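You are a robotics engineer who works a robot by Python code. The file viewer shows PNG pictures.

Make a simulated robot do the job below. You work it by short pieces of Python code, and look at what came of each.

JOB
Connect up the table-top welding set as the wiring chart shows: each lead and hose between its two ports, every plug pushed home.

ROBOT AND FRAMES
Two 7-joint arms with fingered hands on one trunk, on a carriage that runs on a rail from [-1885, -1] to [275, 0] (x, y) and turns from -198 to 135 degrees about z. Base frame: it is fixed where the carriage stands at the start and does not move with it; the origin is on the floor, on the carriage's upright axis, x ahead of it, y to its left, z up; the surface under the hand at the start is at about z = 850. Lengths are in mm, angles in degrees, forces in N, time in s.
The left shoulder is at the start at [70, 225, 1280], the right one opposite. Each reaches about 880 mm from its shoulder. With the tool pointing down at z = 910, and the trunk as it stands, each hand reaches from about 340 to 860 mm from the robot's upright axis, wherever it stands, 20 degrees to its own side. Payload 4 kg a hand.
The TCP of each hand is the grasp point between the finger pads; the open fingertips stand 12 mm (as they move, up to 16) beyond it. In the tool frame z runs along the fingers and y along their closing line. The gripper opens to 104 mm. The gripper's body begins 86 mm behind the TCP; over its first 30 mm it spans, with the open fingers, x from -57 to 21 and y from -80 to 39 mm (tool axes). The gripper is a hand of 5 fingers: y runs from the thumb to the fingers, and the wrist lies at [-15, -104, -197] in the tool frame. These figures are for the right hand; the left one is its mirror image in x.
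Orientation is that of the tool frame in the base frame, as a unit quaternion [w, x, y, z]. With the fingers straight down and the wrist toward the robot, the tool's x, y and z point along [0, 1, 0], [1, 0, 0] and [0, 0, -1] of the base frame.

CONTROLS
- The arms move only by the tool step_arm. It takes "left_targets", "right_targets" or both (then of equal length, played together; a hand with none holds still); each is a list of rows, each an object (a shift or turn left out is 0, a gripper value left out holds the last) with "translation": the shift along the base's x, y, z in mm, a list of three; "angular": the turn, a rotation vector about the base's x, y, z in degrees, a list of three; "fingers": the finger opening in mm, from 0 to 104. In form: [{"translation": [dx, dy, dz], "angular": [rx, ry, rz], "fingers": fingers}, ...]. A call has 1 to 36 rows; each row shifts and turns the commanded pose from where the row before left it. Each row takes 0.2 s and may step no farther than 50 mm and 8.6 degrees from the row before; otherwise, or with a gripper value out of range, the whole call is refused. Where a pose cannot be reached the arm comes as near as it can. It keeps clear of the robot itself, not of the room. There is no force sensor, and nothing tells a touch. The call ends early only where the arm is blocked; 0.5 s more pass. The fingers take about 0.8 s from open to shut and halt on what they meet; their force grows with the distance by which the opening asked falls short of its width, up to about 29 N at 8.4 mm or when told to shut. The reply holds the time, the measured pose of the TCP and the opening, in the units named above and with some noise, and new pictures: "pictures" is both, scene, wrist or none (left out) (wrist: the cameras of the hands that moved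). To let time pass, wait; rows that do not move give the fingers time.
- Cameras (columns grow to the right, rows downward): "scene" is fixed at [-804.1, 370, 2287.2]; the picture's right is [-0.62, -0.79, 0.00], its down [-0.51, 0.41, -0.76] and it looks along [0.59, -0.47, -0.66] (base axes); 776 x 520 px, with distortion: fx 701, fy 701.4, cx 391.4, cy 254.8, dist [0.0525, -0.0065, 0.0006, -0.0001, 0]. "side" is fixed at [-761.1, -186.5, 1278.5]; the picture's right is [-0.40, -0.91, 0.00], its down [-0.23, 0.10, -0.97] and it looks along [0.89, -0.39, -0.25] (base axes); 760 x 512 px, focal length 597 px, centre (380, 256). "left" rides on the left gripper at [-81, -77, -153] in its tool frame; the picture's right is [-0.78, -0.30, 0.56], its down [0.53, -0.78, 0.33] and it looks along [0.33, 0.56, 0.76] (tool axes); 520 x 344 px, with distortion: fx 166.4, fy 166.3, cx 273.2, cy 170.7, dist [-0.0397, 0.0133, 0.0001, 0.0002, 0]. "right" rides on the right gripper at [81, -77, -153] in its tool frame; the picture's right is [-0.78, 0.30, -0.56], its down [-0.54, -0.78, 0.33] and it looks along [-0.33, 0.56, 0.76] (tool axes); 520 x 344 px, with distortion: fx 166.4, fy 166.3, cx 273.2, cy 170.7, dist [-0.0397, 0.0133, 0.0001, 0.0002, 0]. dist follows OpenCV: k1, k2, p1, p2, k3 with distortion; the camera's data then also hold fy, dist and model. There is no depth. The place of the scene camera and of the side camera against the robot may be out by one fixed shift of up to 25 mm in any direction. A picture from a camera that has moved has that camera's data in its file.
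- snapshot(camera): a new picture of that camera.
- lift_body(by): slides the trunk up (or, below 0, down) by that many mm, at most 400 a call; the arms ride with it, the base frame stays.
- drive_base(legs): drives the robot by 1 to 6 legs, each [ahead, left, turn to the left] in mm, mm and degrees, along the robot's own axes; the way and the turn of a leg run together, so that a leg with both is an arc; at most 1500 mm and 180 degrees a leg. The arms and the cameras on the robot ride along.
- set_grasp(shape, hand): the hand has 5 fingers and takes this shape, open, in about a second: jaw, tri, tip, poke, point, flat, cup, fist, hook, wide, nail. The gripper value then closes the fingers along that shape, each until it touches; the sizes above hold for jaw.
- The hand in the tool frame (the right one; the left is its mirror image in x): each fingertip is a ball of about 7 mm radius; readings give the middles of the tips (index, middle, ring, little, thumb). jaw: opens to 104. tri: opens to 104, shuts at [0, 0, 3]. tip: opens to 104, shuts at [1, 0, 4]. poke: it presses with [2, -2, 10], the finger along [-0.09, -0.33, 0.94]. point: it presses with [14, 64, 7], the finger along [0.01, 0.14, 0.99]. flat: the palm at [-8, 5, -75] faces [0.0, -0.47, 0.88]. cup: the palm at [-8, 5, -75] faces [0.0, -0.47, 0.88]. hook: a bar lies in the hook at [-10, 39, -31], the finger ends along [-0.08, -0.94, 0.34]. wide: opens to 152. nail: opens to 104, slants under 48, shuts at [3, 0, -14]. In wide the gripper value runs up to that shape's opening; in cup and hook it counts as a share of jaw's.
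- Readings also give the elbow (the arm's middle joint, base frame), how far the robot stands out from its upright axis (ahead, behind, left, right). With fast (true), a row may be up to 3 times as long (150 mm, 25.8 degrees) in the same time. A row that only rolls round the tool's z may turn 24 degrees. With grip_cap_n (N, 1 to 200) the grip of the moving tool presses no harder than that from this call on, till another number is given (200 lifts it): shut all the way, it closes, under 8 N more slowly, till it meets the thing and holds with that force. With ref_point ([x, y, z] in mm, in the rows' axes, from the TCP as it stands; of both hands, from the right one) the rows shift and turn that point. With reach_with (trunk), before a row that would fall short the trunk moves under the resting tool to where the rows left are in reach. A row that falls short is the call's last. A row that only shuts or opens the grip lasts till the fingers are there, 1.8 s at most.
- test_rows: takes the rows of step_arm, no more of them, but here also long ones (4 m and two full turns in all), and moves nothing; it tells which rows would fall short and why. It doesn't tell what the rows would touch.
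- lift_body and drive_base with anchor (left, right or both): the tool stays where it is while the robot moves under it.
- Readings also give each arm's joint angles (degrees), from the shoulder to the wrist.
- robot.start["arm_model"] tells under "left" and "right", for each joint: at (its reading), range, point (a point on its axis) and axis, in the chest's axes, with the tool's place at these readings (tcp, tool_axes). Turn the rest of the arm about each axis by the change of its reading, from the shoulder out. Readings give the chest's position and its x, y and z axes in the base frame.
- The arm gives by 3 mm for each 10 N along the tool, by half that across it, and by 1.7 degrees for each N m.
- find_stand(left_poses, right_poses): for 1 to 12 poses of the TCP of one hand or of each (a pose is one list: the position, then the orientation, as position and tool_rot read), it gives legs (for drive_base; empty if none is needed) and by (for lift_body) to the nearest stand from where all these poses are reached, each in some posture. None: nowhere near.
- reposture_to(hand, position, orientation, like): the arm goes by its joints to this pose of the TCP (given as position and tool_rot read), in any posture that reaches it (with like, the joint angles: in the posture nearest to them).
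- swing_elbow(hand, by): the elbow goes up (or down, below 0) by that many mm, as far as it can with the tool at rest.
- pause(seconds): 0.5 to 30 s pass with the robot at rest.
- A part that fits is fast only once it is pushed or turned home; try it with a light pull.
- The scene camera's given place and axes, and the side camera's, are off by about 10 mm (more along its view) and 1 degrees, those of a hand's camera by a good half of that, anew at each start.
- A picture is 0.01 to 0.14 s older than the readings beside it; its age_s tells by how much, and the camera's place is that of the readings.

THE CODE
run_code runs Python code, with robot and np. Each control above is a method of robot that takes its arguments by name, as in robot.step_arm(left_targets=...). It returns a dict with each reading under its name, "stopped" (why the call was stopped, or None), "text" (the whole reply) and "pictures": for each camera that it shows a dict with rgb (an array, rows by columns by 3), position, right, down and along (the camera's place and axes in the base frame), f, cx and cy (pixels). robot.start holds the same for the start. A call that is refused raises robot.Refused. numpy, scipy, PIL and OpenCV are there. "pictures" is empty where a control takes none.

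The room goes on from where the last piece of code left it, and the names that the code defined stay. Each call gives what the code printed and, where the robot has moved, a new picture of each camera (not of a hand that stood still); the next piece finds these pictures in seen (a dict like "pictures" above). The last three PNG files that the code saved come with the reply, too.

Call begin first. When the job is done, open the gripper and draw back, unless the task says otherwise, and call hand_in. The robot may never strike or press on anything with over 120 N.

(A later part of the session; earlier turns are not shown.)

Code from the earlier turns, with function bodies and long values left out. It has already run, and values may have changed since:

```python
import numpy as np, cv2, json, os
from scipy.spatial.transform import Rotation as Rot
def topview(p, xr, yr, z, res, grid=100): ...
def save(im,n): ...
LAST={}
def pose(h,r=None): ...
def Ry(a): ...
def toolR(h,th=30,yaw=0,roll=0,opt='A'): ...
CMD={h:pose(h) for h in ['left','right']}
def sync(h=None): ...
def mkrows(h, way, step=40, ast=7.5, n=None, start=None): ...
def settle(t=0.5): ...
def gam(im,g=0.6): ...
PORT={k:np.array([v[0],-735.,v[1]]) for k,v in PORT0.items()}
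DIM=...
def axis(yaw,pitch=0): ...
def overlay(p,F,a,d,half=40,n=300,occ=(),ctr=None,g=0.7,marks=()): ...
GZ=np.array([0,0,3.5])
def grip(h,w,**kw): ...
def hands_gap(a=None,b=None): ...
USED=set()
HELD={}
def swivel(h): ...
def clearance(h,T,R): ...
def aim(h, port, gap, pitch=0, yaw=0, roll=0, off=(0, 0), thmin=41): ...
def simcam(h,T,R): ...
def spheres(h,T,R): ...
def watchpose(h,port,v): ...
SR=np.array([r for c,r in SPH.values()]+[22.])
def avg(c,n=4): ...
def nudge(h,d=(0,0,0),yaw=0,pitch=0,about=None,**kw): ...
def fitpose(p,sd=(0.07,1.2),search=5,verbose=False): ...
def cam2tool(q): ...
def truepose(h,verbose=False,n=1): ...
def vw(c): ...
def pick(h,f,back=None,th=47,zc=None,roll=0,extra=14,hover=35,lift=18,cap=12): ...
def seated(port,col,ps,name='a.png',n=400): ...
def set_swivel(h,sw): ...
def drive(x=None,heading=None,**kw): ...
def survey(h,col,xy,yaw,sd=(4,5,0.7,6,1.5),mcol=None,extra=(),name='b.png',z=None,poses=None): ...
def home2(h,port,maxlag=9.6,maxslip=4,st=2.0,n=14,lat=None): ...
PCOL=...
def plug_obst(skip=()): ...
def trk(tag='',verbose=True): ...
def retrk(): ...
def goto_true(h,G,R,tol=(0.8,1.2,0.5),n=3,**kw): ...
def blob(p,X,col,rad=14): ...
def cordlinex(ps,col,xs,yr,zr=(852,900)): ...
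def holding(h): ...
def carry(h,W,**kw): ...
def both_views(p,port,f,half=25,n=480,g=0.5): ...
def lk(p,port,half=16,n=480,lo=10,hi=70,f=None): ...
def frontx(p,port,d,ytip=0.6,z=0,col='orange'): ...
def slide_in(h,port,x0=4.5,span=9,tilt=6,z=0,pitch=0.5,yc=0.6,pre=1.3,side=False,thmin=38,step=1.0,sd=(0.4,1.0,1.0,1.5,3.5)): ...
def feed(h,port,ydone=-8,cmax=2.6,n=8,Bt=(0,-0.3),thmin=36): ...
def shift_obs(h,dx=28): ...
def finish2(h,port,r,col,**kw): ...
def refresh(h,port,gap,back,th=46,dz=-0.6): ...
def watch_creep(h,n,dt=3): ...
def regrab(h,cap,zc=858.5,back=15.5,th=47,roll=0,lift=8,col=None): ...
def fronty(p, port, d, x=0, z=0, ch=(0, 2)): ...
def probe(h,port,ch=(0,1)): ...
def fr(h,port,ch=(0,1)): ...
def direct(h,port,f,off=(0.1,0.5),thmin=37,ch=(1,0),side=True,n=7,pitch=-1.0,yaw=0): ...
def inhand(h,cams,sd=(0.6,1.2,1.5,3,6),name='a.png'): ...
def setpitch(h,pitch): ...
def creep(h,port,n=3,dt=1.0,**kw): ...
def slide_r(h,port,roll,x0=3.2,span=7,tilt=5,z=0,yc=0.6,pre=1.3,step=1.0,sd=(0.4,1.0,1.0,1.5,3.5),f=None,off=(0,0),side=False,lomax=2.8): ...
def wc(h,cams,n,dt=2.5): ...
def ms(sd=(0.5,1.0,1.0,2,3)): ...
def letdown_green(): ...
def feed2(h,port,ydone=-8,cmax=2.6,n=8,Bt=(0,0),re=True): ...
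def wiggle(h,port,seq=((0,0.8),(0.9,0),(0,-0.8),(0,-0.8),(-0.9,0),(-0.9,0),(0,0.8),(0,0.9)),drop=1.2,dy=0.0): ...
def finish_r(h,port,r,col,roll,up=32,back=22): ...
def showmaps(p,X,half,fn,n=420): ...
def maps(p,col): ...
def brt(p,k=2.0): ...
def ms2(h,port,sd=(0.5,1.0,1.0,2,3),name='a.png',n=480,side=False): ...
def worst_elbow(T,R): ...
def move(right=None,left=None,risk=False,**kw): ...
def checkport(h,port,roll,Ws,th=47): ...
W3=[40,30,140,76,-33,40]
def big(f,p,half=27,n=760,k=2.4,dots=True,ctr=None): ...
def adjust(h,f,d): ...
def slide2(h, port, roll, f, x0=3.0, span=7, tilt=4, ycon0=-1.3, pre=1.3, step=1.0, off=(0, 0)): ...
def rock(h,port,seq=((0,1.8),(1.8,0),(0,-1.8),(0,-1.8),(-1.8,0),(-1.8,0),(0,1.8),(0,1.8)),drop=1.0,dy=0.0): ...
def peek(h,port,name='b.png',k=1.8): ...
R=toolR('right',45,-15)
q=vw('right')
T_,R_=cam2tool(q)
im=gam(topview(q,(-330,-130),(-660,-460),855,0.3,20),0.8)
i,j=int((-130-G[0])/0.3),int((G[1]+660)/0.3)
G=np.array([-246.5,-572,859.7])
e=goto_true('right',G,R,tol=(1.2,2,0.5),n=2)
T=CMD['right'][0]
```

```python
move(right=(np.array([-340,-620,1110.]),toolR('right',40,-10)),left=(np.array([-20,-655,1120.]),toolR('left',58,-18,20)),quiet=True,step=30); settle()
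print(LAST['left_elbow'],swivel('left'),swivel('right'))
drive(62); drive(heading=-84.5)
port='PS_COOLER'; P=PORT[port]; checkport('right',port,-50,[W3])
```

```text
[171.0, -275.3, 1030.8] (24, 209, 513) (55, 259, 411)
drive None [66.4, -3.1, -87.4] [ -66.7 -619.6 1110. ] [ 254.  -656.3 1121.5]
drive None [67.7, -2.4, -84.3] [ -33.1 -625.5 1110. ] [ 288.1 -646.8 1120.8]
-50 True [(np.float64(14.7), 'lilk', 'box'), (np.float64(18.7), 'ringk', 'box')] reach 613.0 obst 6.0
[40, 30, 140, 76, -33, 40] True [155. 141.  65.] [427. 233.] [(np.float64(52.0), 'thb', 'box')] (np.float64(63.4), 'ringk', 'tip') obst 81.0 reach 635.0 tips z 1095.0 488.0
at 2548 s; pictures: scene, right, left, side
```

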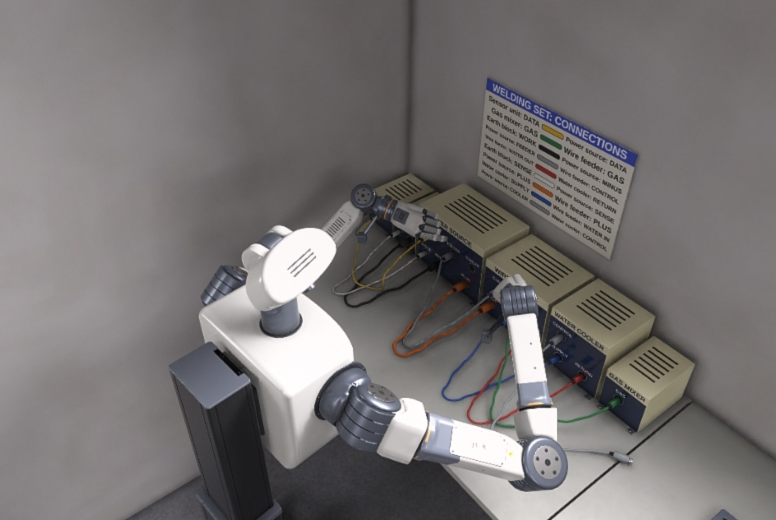

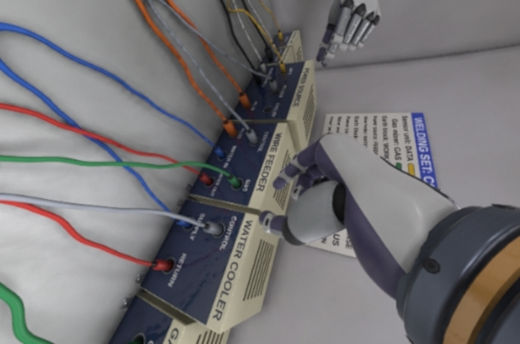

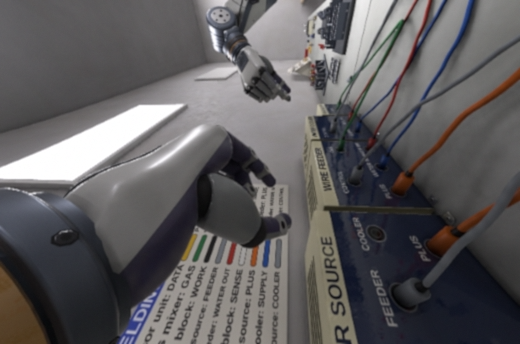

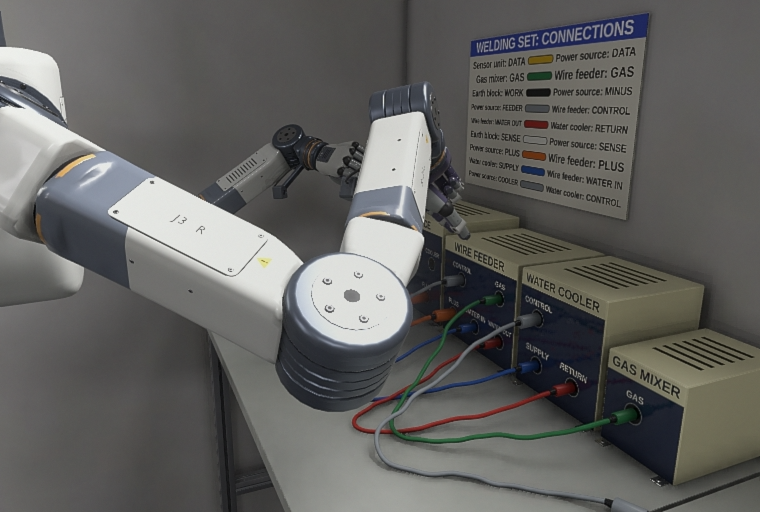

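```python
move(right=(np.array([-300,-630,1060.]),toolR('right',38,-35)),left=[(np.array([295,-690,1122.]),toolR('left',68,-26,32)),watchpose('right',port,W3)],quiet=True,step=30); settle()
f=survey('right','grey',(-378,-667),-63,sd=(5,5,0.5,7,1.0),mcol='greyt',poses=[((10,-10,80),28,-62),((0,0,48),45,-60)])
ROLL=-45
def pathB(Ta,Ra):
    return [(np.array([-345,-655,915.]),toolR('right',48,-55,-12)),(np.array([-280,-650,1010.]),toolR('right',48,-38,-42)),(np.array([-80,-655,1060.]),toolR('right',48,-5,-52)),(np.array([110,-665,1040.]),toolR('right',48,12,-50)),(np.array([225,-680,998.]),toolR('right',48,4,-46)),(Ta,Ra)]
yw=f['yp'][0]; R=toolR('right',48,yw); G=f['F']-axis(yw)*20.5; Ra=toolR('right',48,0,ROLL); Ta=P+[0,42,0]-Ra@GZ
way=[(G-R@GZ,R)]+pathB(Ta,Ra); rows,_=mkrows('right',way,step=50,ast=8.5); print(len(rows),robot.test_rows(right_targets=rows[:36])['text'][:300])
ob=plug_obst()
for (T0,R0),(T1,R1) in zip(way[:-1],way[1:]):
    o_=[]
    for a in np.linspace(0,1,6):
        T=T0+(T1-T0)*a; Rr=Rot.from_rotvec(Rot.from_matrix(R1@R0.T).as_rotvec()*a).as_matrix()@R0
        o_.append((min(np.linalg.norm(s-c)-r-r2 for s,r in zip(spheres('right',T,Rr),SR) for c,r2 in ob),clearance('right',T,Rr)[0][0],hands_gap((T,Rr),CMD['left'])[0]))
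    print(np.round(np.min(o_,0)))
```

```text
grey F [-376.3 -666.1  859.8] yp [-63.7  -0.1] n [41, 40] score 36
21 every row is in reach
right fingertips at the last pose, as now bent (base frame): [[273.0, -709.0, 986.0], [226.0, -677.0, 997.0], [212.0, -681.0, 1008.0], [202.0, -684.0, 1016.0], [242.0, -708.0, 956.0]]
[ -5.  24. 546.]
[ 31.  62. 518.]
[ 71. 104. 339.]
[ 55.  95. 161.]
[32. 66. 77.]
[29. 39. 62.]
at 2556 s; pictures: scene, right, left, side, b.png
```

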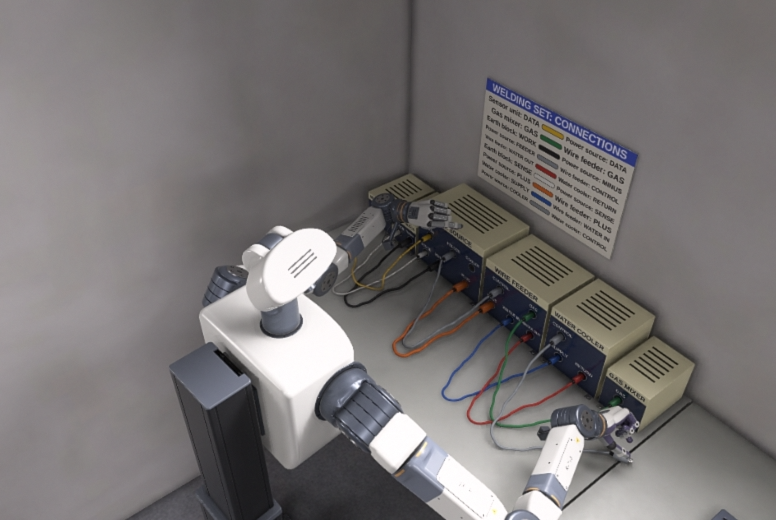

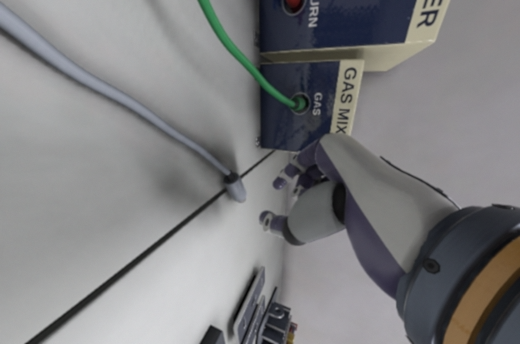

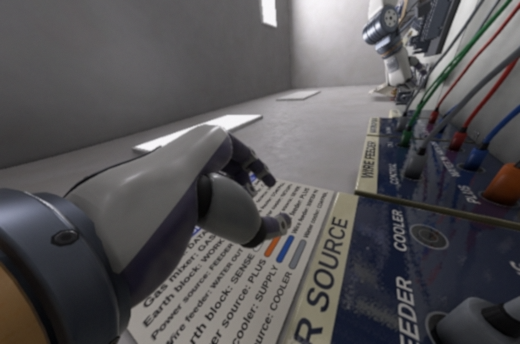

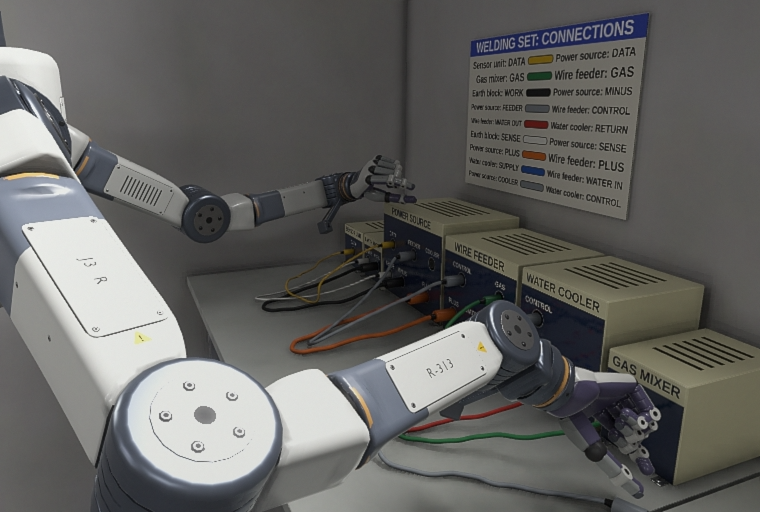

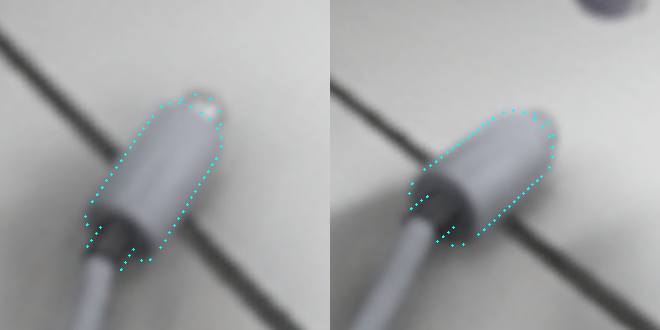

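```python
print(LAST['right_elbow'],swivel('right'))
if swivel('right')[0]<42: set_swivel('right',52); sync('right')
f['F'][2]=860.5; f['yp']=np.array([-63.5,0]); f['F']=f['F']+axis(-63.5)*1.0
pick('right',f,back=20.5,cap=12,th=48,zc=859.9,extra=11,lift=0.3); settle(0.6)
T_,R_,q=truepose('right',n=2); print('pinch at grip',T_+R_@GZ,q.get('nm'))
T,R=CMD['right']; move(right=(T+[0,0,8],R),quiet=True,step=4); settle()
HELD['right']['col']='greyt'
fh=inhand('right',[],sd=(0.6,1.0,1.2,3,2)); print(LAST['right_fingertips'],LAST['right_width'],LAST['right_elbow'])
```

```text
[-421.1, -206.4, 1078.7] (70, 225, 481)
right pick err [-0.7 -0.2  0.9] w 15.0 [1.3, 13.6, 4.0] [0.2, -14.6, 3.2]
pinch at grip [-359.6 -657.6  860.7] 3
right prior [-0.5 -2.7 19.8  0.  -3.1] fit [-0.4 -3.1 19.8 -0.4 -2.9] n [25]
  world F [-377.  -666.7  868.5] [-63.7  -0.1] pinch [-359.  -658.3  869.1] lowness (-0.0, 20.3)
[[1.3, 13.6, 4.0], [-7.0, -2.8, -58.6], [-25.1, -5.1, -65.5], [-36.0, -4.5, -69.3], [0.2, -14.6, 3.2]] 15.0 [-398.1, -207.9, 1050.2]
at 2563 s; pictures: scene, right, side, a.png
```

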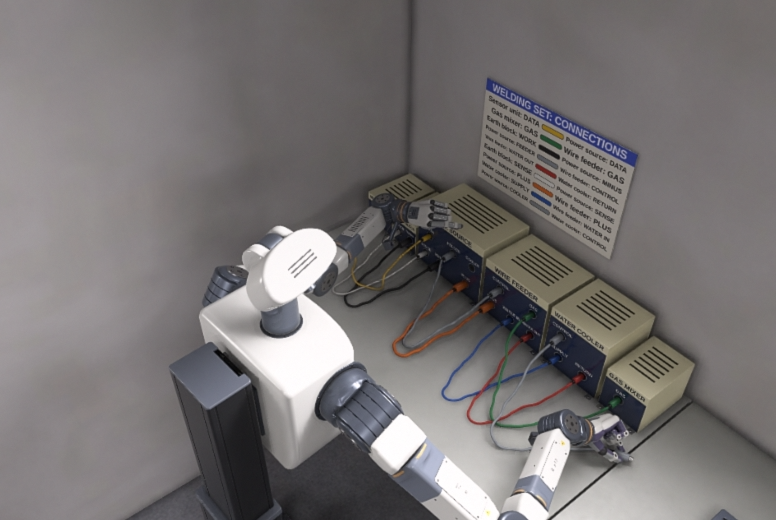

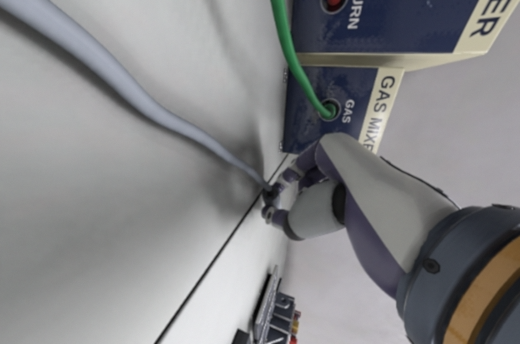

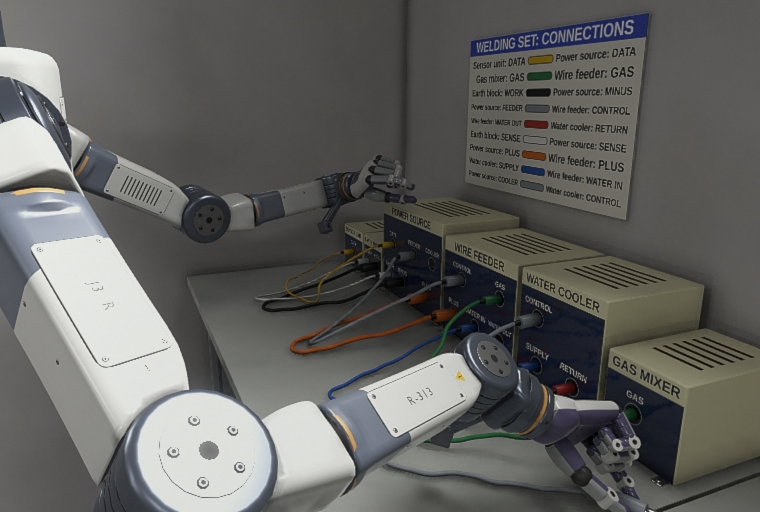

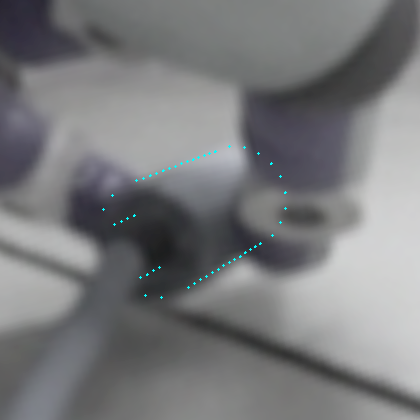

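```python
T,R=CMD['right']; move(right=(T-[0,0,8],R),quiet=True,step=4); settle()
grip('right',25); settle(0.6)
T_,R_,q=truepose('right',n=3); print(T_+R_@GZ)
G=T_+R_@GZ; G[2]=859.5
e=goto_true('right',G,R,tol=(1.0,1.0,0.3),n=3); print(e)
grip('right',0,grip_cap_n=12); settle(0.7)
T_,R_,q=truepose('right',n=3); print('pinch at grip',T_+R_@GZ)
T,R=CMD['right']; move(right=(T+[0,0,8],R),quiet=True,step=4); settle()
g=HELD['right']; g['F']=g['F']+R.T@np.array([0,0,1.0])
fh=inhand('right',[],sd=(0.6,1.0,1.2,3,2)); print(LAST['right_fingertips'],LAST['right_width'])
```

```text
[-359.4 -658.4  860.2]
[-0.2 -0.8 -0.1]
pinch at grip [-359.1 -657.6  859.7]
right prior [-0.6 -2.1 19.9 -0.4 -2.9] fit [-0.7 -2.8 19.9 -0.2 -2.8] n [24]
  world F [-377.5 -666.7  867.5] [-63.5   0.1] pinch [-359.3 -658.5  867.7] lowness (-0.4, 21.2)
[[1.5, 13.6, 3.4], [-8.9, -1.7, -59.2], [-25.6, -4.4, -65.0], [-37.5, -4.2, -70.2], [1.3, -14.8, 2.6]] 16.5
at 2573 s; pictures: scene, side, a.png
```

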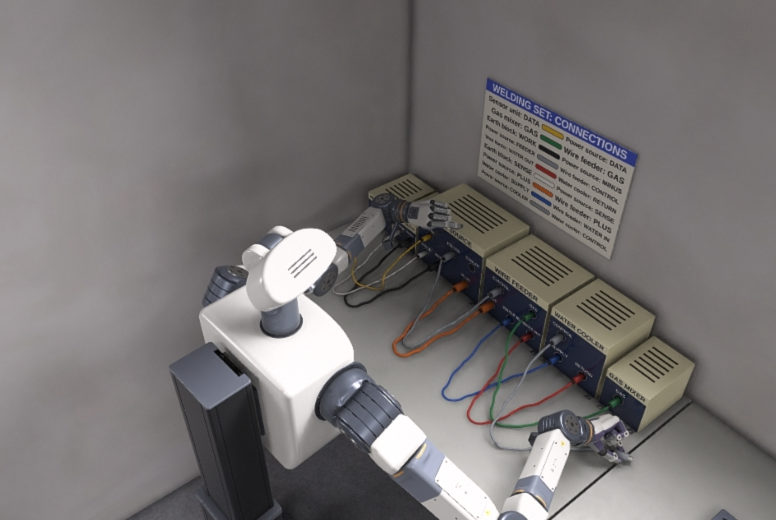

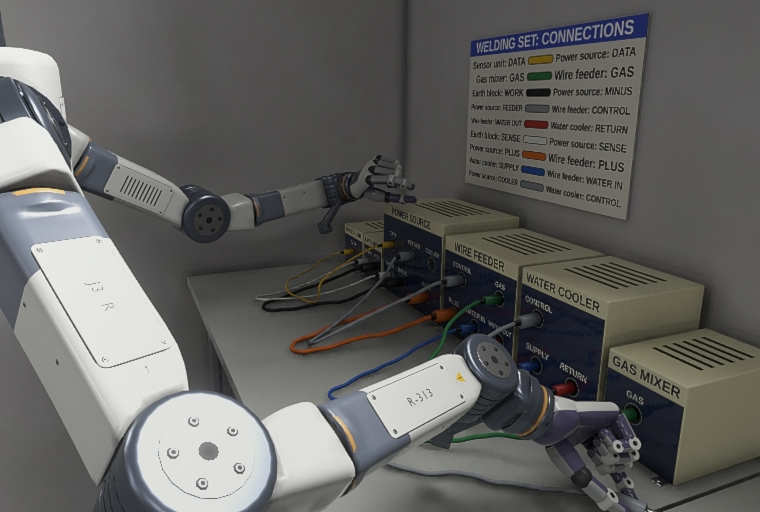

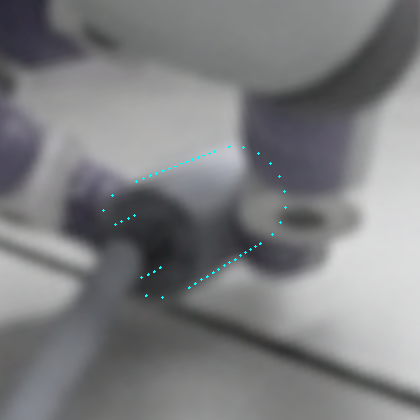

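```python
g=HELD['right']; g['col']='greyh'
Ta,Ra=aim('right',port,15,roll=ROLL,pitch=-1,off=(-1,0))
W=pathB(Ta,Ra)
carry('right',[W[:3],W[3:]],step=30,ast=7); settle()
f1=ms2('right',port,(0.7,1.2,1.2,3,5)); settle(0.8); f=ms2('right',port); save(np.vstack([f1['im'],f['im']]),'a.png')
save(np.hstack([big(f,p,k=2.2) for p in f['ps']]),'b.png')
```

```text
t 2579.9 tip [-2.3 16.6 -0.6] yp [ 0.6 -0.2] low (1.0, 18.0) in-hand [ 0.1 -2.1] lag [-0.8 -1.   0.1] w 16.2
t 2580.7 tip [-2.2 17.1 -0.2] yp [ 1.3 -0.2] low (1.1, 17.5) in-hand [ 0.6 -2.6] lag [-1.1 -1.   0.4] w 16.2
at 2581 s; pictures: scene, right, side, a.png, b.png
```

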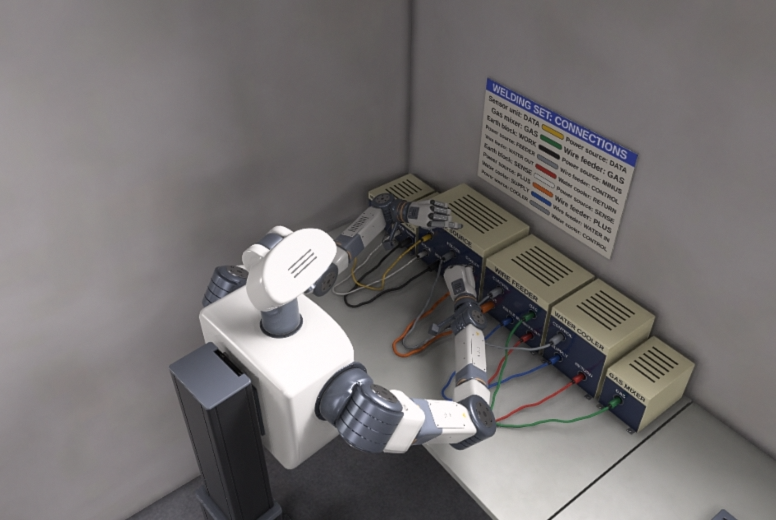

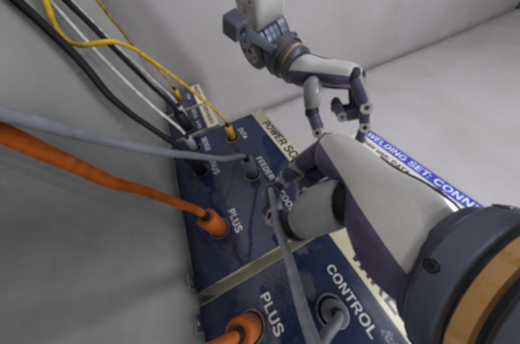

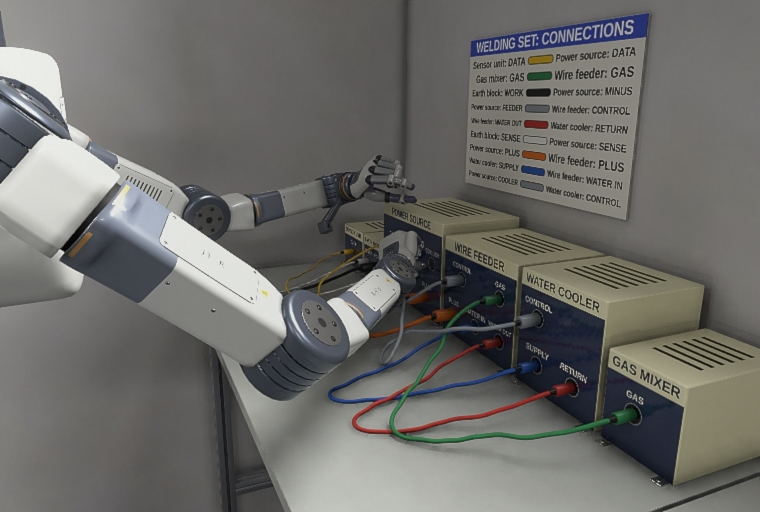

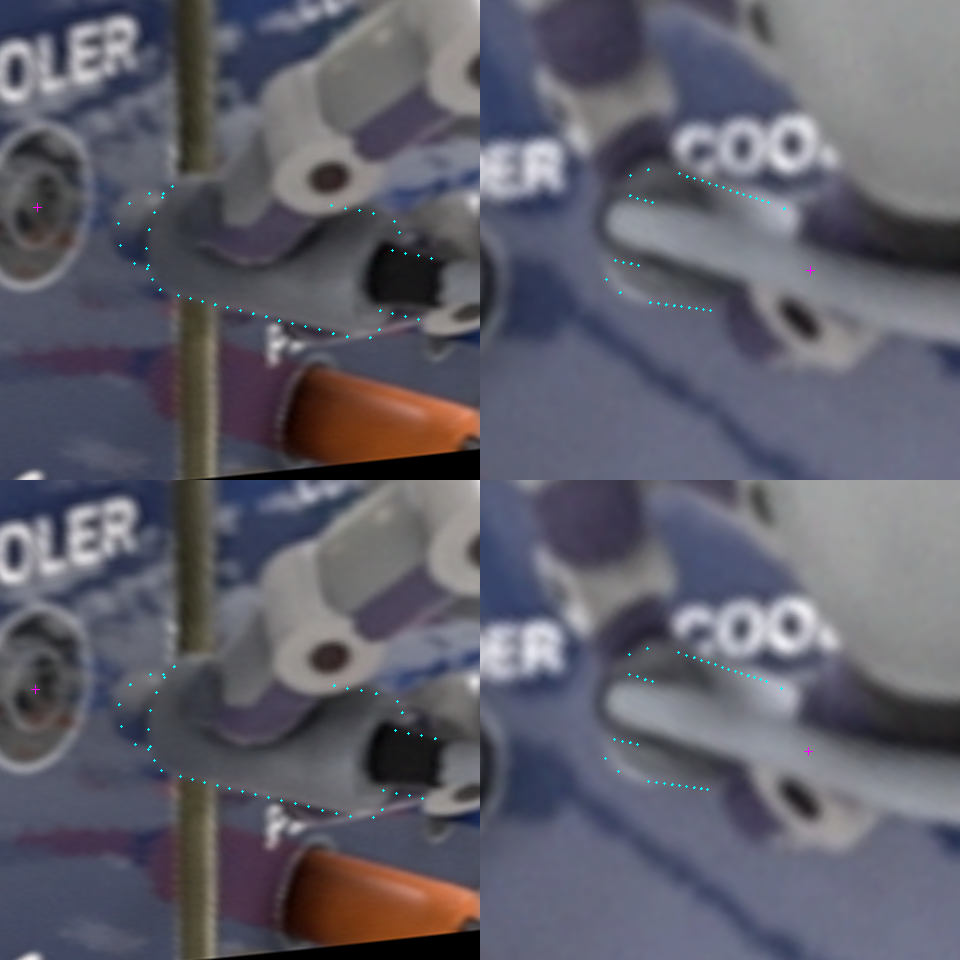

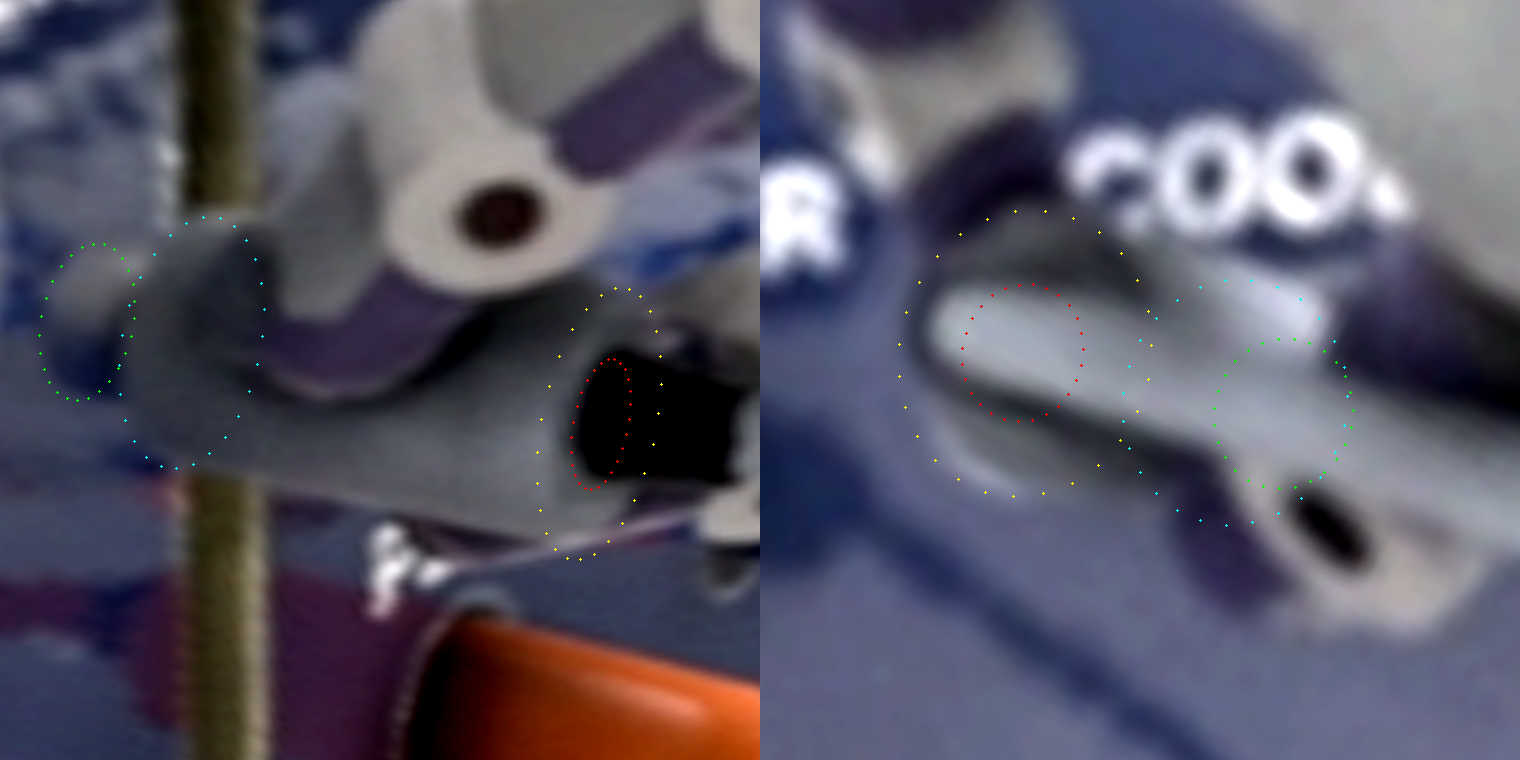

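```python
adjust('right',f,(-0.1,0,0.25))
res,r=slide2('right',port,ROLL,f,off=(0.1,-0.3),x0=2.6,span=6); print(res,holding('right'),LAST.get('time',LAST.get('t')))
peek('right',port,k=2.2)
```

```text
pre hand [2.1 3.5 1.5] plug y 3.4 boot [-0.1 -0. ] lag [0.2 0.2 0.2] slip [0.1 0.1 0.5] [0.47, 0.28] w 16.2
    y -1.4 c 0.4 hand u,w 1.5 0.5 boot -0.8 0.8 slip u,y,w 0.3 0.4 -0.2 [0.15, 0.18]
    y -1.6 c 1.2 hand u,w 1.8 0.0 boot -0.3 0.0 slip u,y,w 0.4 0.5 -0.5 [0.2, 0.2]
    y -1.6 c 1.3 hand u,w 1.8 0.0 boot -0.4 -0.0 slip u,y,w 0.4 0.5 -0.5 [0.2, 0.18]
    y -2.0 c 0.9 hand u,w 1.0 -0.7 boot -1.4 -0.9 slip u,y,w 0.3 0.4 -0.7 [0.28, 0.14]
    y -2.4 c 0.8 hand u,w -0.2 -0.3 boot -3.1 0.3 slip u,y,w -0.2 0.0 0.1 [0.26, 0.21]
    y -2.6 c 1.0 hand u,w -1.0 -0.3 boot -4.2 0.4 slip u,y,w -0.4 -0.0 0.3 [0.34, 0.29]
    y -2.4 c 1.3 hand u,w -1.8 -0.5 boot -5.1 0.4 slip u,y,w -0.5 0.0 0.3 [0.39, 0.36]
    y -2.5 c 1.2 hand u,w -2.4 -0.3 boot -5.8 0.7 slip u,y,w -0.6 0.2 0.5 [0.48, 0.35]
none True 2590.1
at 2590 s; pictures: scene, right, side, b.png
```

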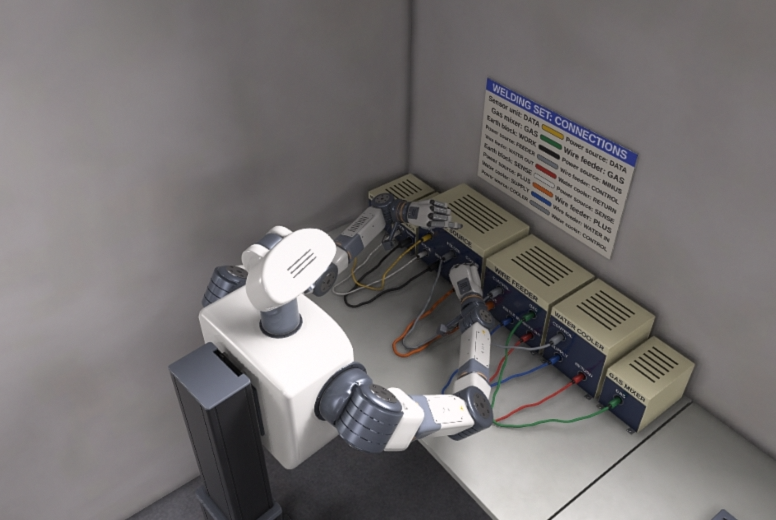

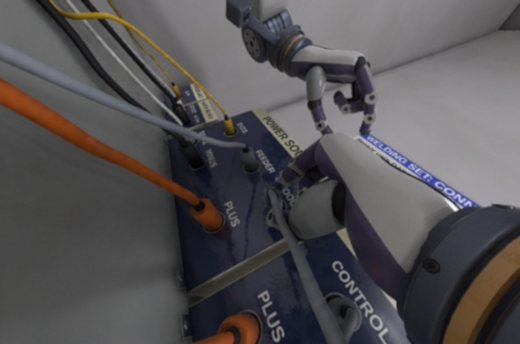

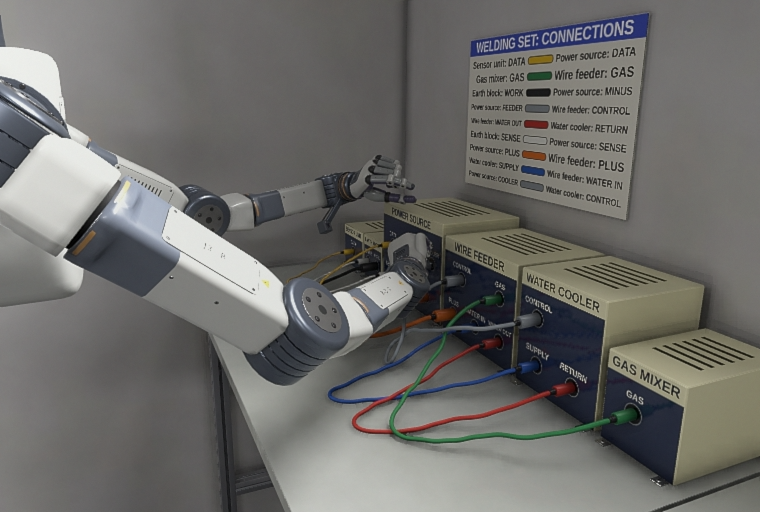

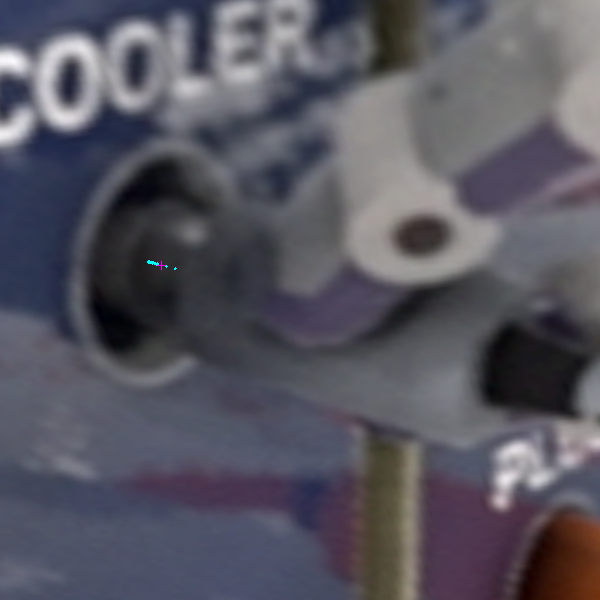

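```python
u=Ry(ROLL)[:,0]
retrk(); nudge('right',u*2.3+[0,-0.3,0],margin=-14); r=trk('back')
r=feed2('right',port,ydone=-5.4,Bt=(0.8,0.0),cmax=3.0,n=4); print(holding('right'),LAST.get('time',LAST.get('t')))
peek('right',port,k=2.2)
```

```text
back hand [-0.8 -3.2 -1.2] plug y -2.6 boot [-3.7 -2.8] lag [-0.4  0.8  0.4] slip [0.3 0.4 0.1] [0.16, 0.1] w 16.1
    y -3.1 c 1.1 hand [-1.  -3.8 -0.8] boot [-2.5 -1.1] slip [-0.1  0.  -0.1] [0.21, 0.22]
    y -3.5 c 1.5 hand [-1.2 -4.3 -1.4] boot [-1.4 -1.2] slip [-0.2  0.  -0.3] [0.35, 0.28]
    y -4.2 c 1.9 hand [-1.2 -5.1 -0.7] boot [0.2 0.3] slip [-0.2  0.3 -0.1] [0.37, 0.41]
    y -4.9 c 2.5 hand [-0.4 -5.6 -1.3] boot [ 1.7 -0.9] slip [ 0.1  0.  -0.7] [0.46, 0.43]
True 2595.3
at 2595 s; pictures: scene, right, side, b.png
```

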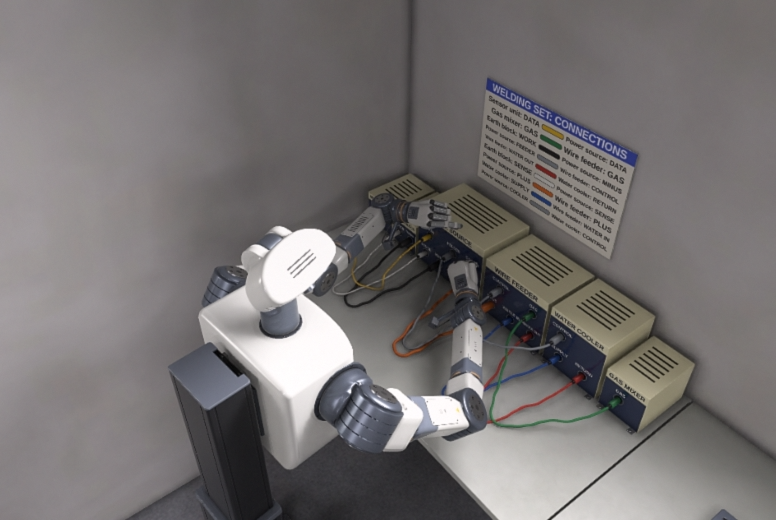

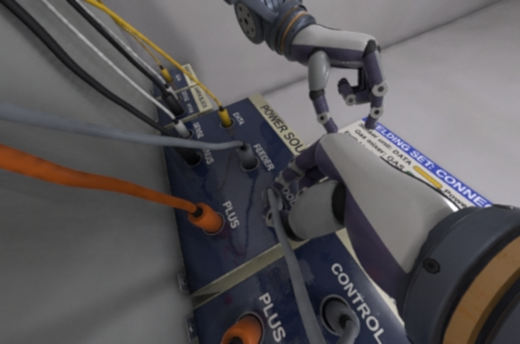

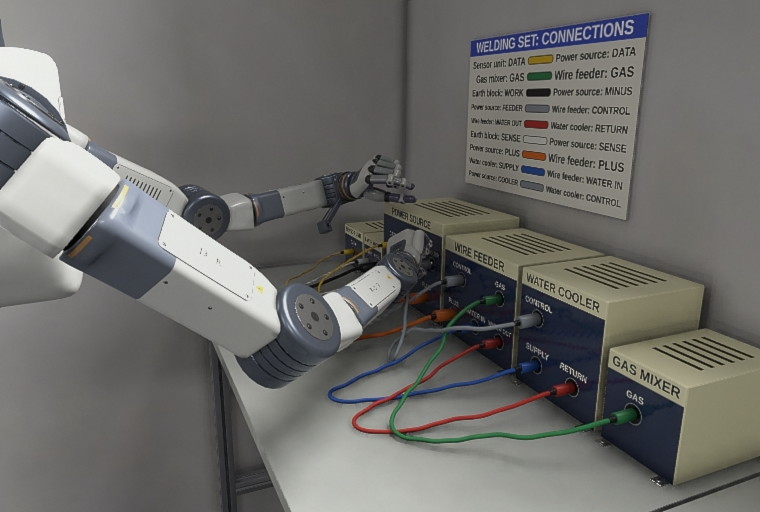

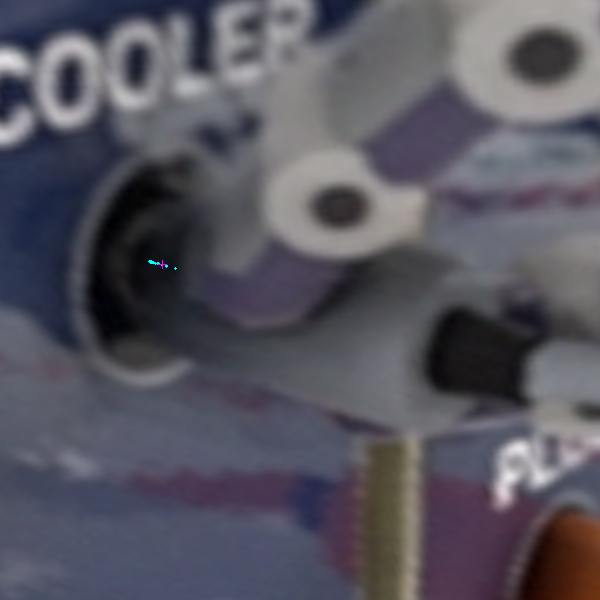

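```python
print(clearance('right',pose('right')[0]+[0,-8,0],pose('right')[1])[:2])
retrk(); grip('right',0,grip_cap_n=20); r=home2('right',port,maxlag=8.3,maxslip=3.0,st=1.8,lat=(-0.8,-0.9))
print(holding('right'),LAST.get('time',LAST.get('t')))
```

```text
[(np.float64(12.3), 'lilk', 'box'), (np.float64(15.4), 'ringk', 'box')]
0 hand [-0.4 -6.2 -0.5] plug y -5.1 boot [1.9 0.2] lag [0.6 3.7 1. ] slip [0.2 0.4 0.2] [0.1, 0.08] w 14.5
1 hand [-0.6 -6.7 -0.5] plug y -5.4 boot [1.4 0.2] lag [0.6 5.  1.3] slip [0.1 0.5 0.2] [0.11, 0.06] w 14.5
2 hand [-0.5 -7.6 -0.3] plug y -6.2 boot [1.7 0.2] lag [0.8 5.9 1.7] slip [0.3 0.6 0.1] [0.15, 0.09] w 14.5
3 hand [ -0.3 -10.7  -0.4] plug y -9.3 boot [ 2.2 -0. ] lag [1.3 4.6 1.9] slip [0.6 0.6 0. ] [0.19, 0.1] w 14.5
4 hand [ -0.5 -11.5  -0.5] plug y -10.2 boot [ 1.9 -0.2] lag [1.4 5.6 2.1] slip [ 0.5  0.6 -0. ] [0.18, 0.09] w 14.5
5 hand [ -0.6 -12.2  -0.3] plug y -10.6 boot [1.6 0. ] lag [1.4 6.7 2.6] slip [0.3 0.9 0. ] [0.21, 0.13] w 14.6
6 hand [ -0.5 -12.6  -0.2] plug y -10.4 boot [1.8 0.2] lag [1.6 8.1 3.1] slip [0.5 1.4 0.1] [0.2, 0.13] w 14.6
7 hand [ -0.6 -12.9  -0.1] plug y -10.6 boot [1.7 0.2] lag [1.7 9.6 3.6] slip [0.6 1.5 0. ] [0.22, 0.15] w 14.9
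theta 57.4 [(np.float64(12.9), 'lilk', 'box'), (np.float64(16.0), 'ringk', 'box')]
True 2603.6
at 2604 s; pictures: scene, right, side, b.png
```

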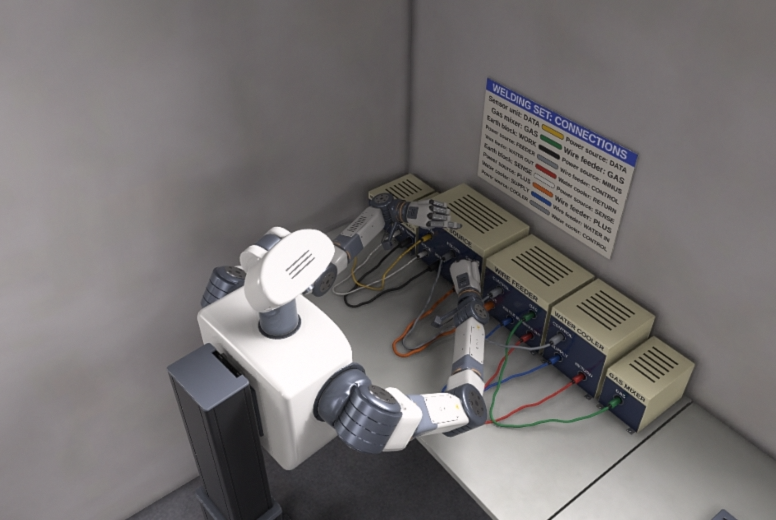

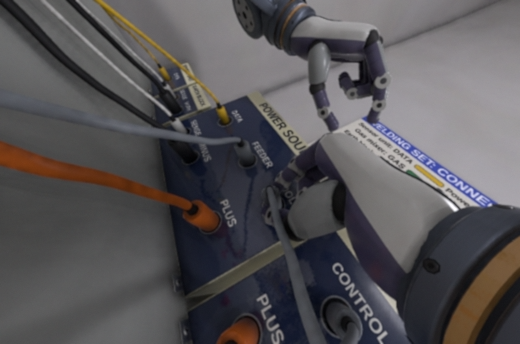

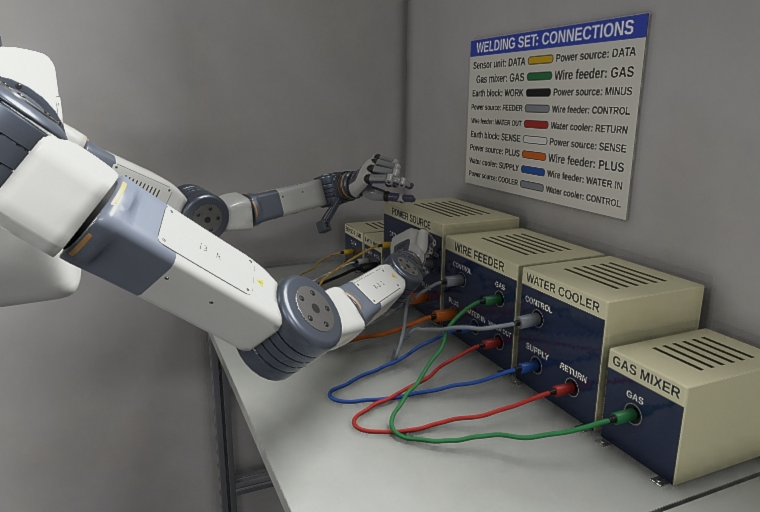

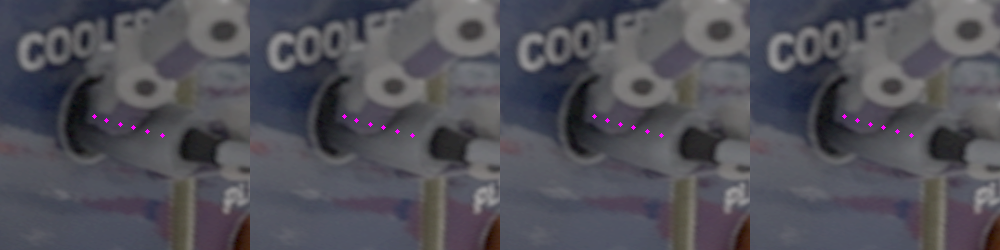

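```python
h='right'; nudge(h,r['lag']*[0.9,1,0.9]-[0,0.7,0],margin=-14)
grip(h,31); settle(); T,R=CMD[h]; w=Ry(ROLL)[:,2]
move(right=[(T+w*18+[0,3,0],R),(T+w*36+[0,8,14],R)],step=9,quiet=True,margin=-10); settle(); HELD.pop(h); USED.add(port)
ps=[fitpose(avg(c,4))[0] for c in ('left','right')]; seated(port,'greyh',ps)
```

```text
PS_COOLER greyh gap 0.2 yaw,pitch [-4.1 -0.9]
at 2609 s; pictures: scene, right, left, side, a.png
```

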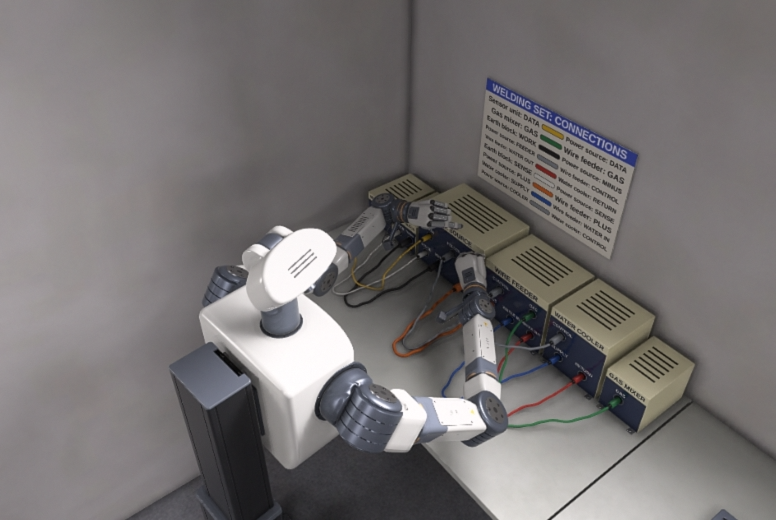

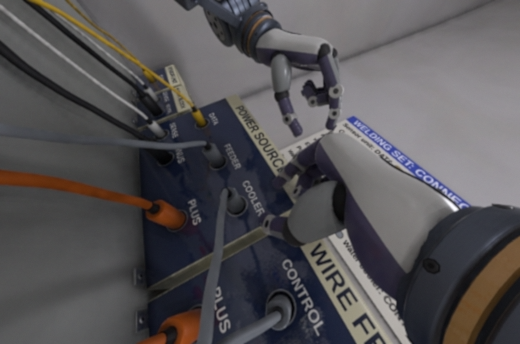

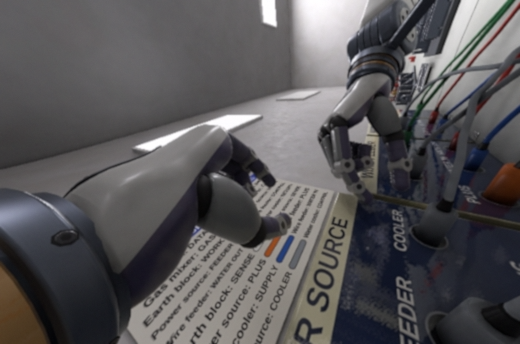

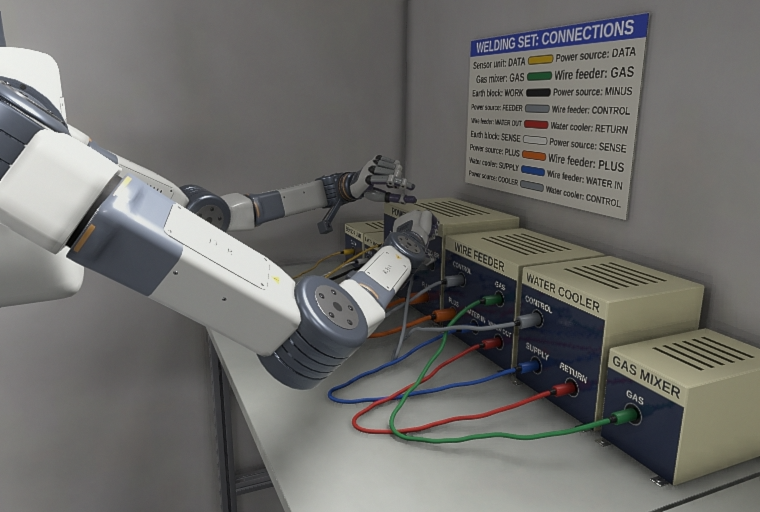

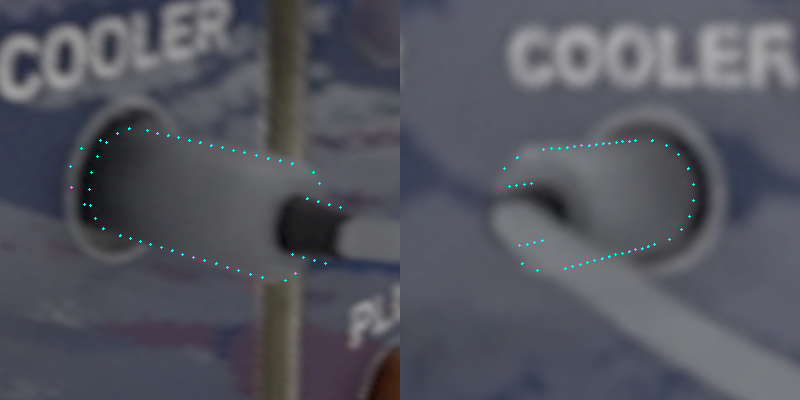

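```python
move(right=[(CMD['right'][0]+[-20,25,45],toolR('right',47,0,-32)),(np.array([110,-660,1100.]),toolR('right',50,5,-15))],quiet=True,step=25); settle()
def station(xc,dx=85,y=-700,z=1112):
    return dict(left=(np.array([xc+dx,y,z]),toolR('left',74,-33,38)),right=(np.array([xc-dx,y,z]),toolR('right',74,33,-38)))
S=station(215); print(hands_gap(S['right'],S['left']),[simcam(h,*S[h])['position'].round() for h in S],[clearance(h,*S[h])[0] for h in S])
move(**S,quiet=True,step=25); settle()
GAPS={}
def check(ports,name='a.png',cams=('left','right'),n=300):
    ps=[fitpose(avg(c,5))[0] for c in cams]; rows=[]
    for k in ports:
        col={'grey':'greyh'}.get(PCOL[k],PCOL[k]); g=seated(k,col,ps,name=None); GAPS.setdefault(k,[]).append(round(float(g),1))
        ims=[overlay(brt(p,1.6),PORT[k],np.array([0,-1.,0]),DIM[col],36,n,ctr=PORT[k]+[0,18,0],g=0.75) for p in ps]
        im=np.vstack(ims); cv2.putText(im,k,(4,14),0,0.5,(255,255,0),1); rows.append(im)
    save(np.hstack(rows),name); return ps
ps=check(['PS_FEEDER','PS_PLUS','PS_COOLER','WF_PLUS','WF_CONTROL'])
```

```text
(np.float64(120.0), 'tip', 'tip') [array([ 420., -592., 1043.]), array([   7., -581., 1035.])] [(np.float64(71.1), 'thb', 'box'), (np.float64(79.8), 'thb', 'box')]
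PS_FEEDER greyh gap -0.7 yaw,pitch [1.3 0.6]
PS_PLUS orange gap -0.2 yaw,pitch [ 0.6 -0.5]
PS_COOLER greyh gap 0.6 yaw,pitch [-0.9  0.6]
WF_PLUS orange gap 0.2 yaw,pitch [-0.3 -0.5]
WF_CONTROL greyh gap 0.1 yaw,pitch [-1.8 -0.9]
at 2615 s; pictures: scene, right, left, side, a.png
```

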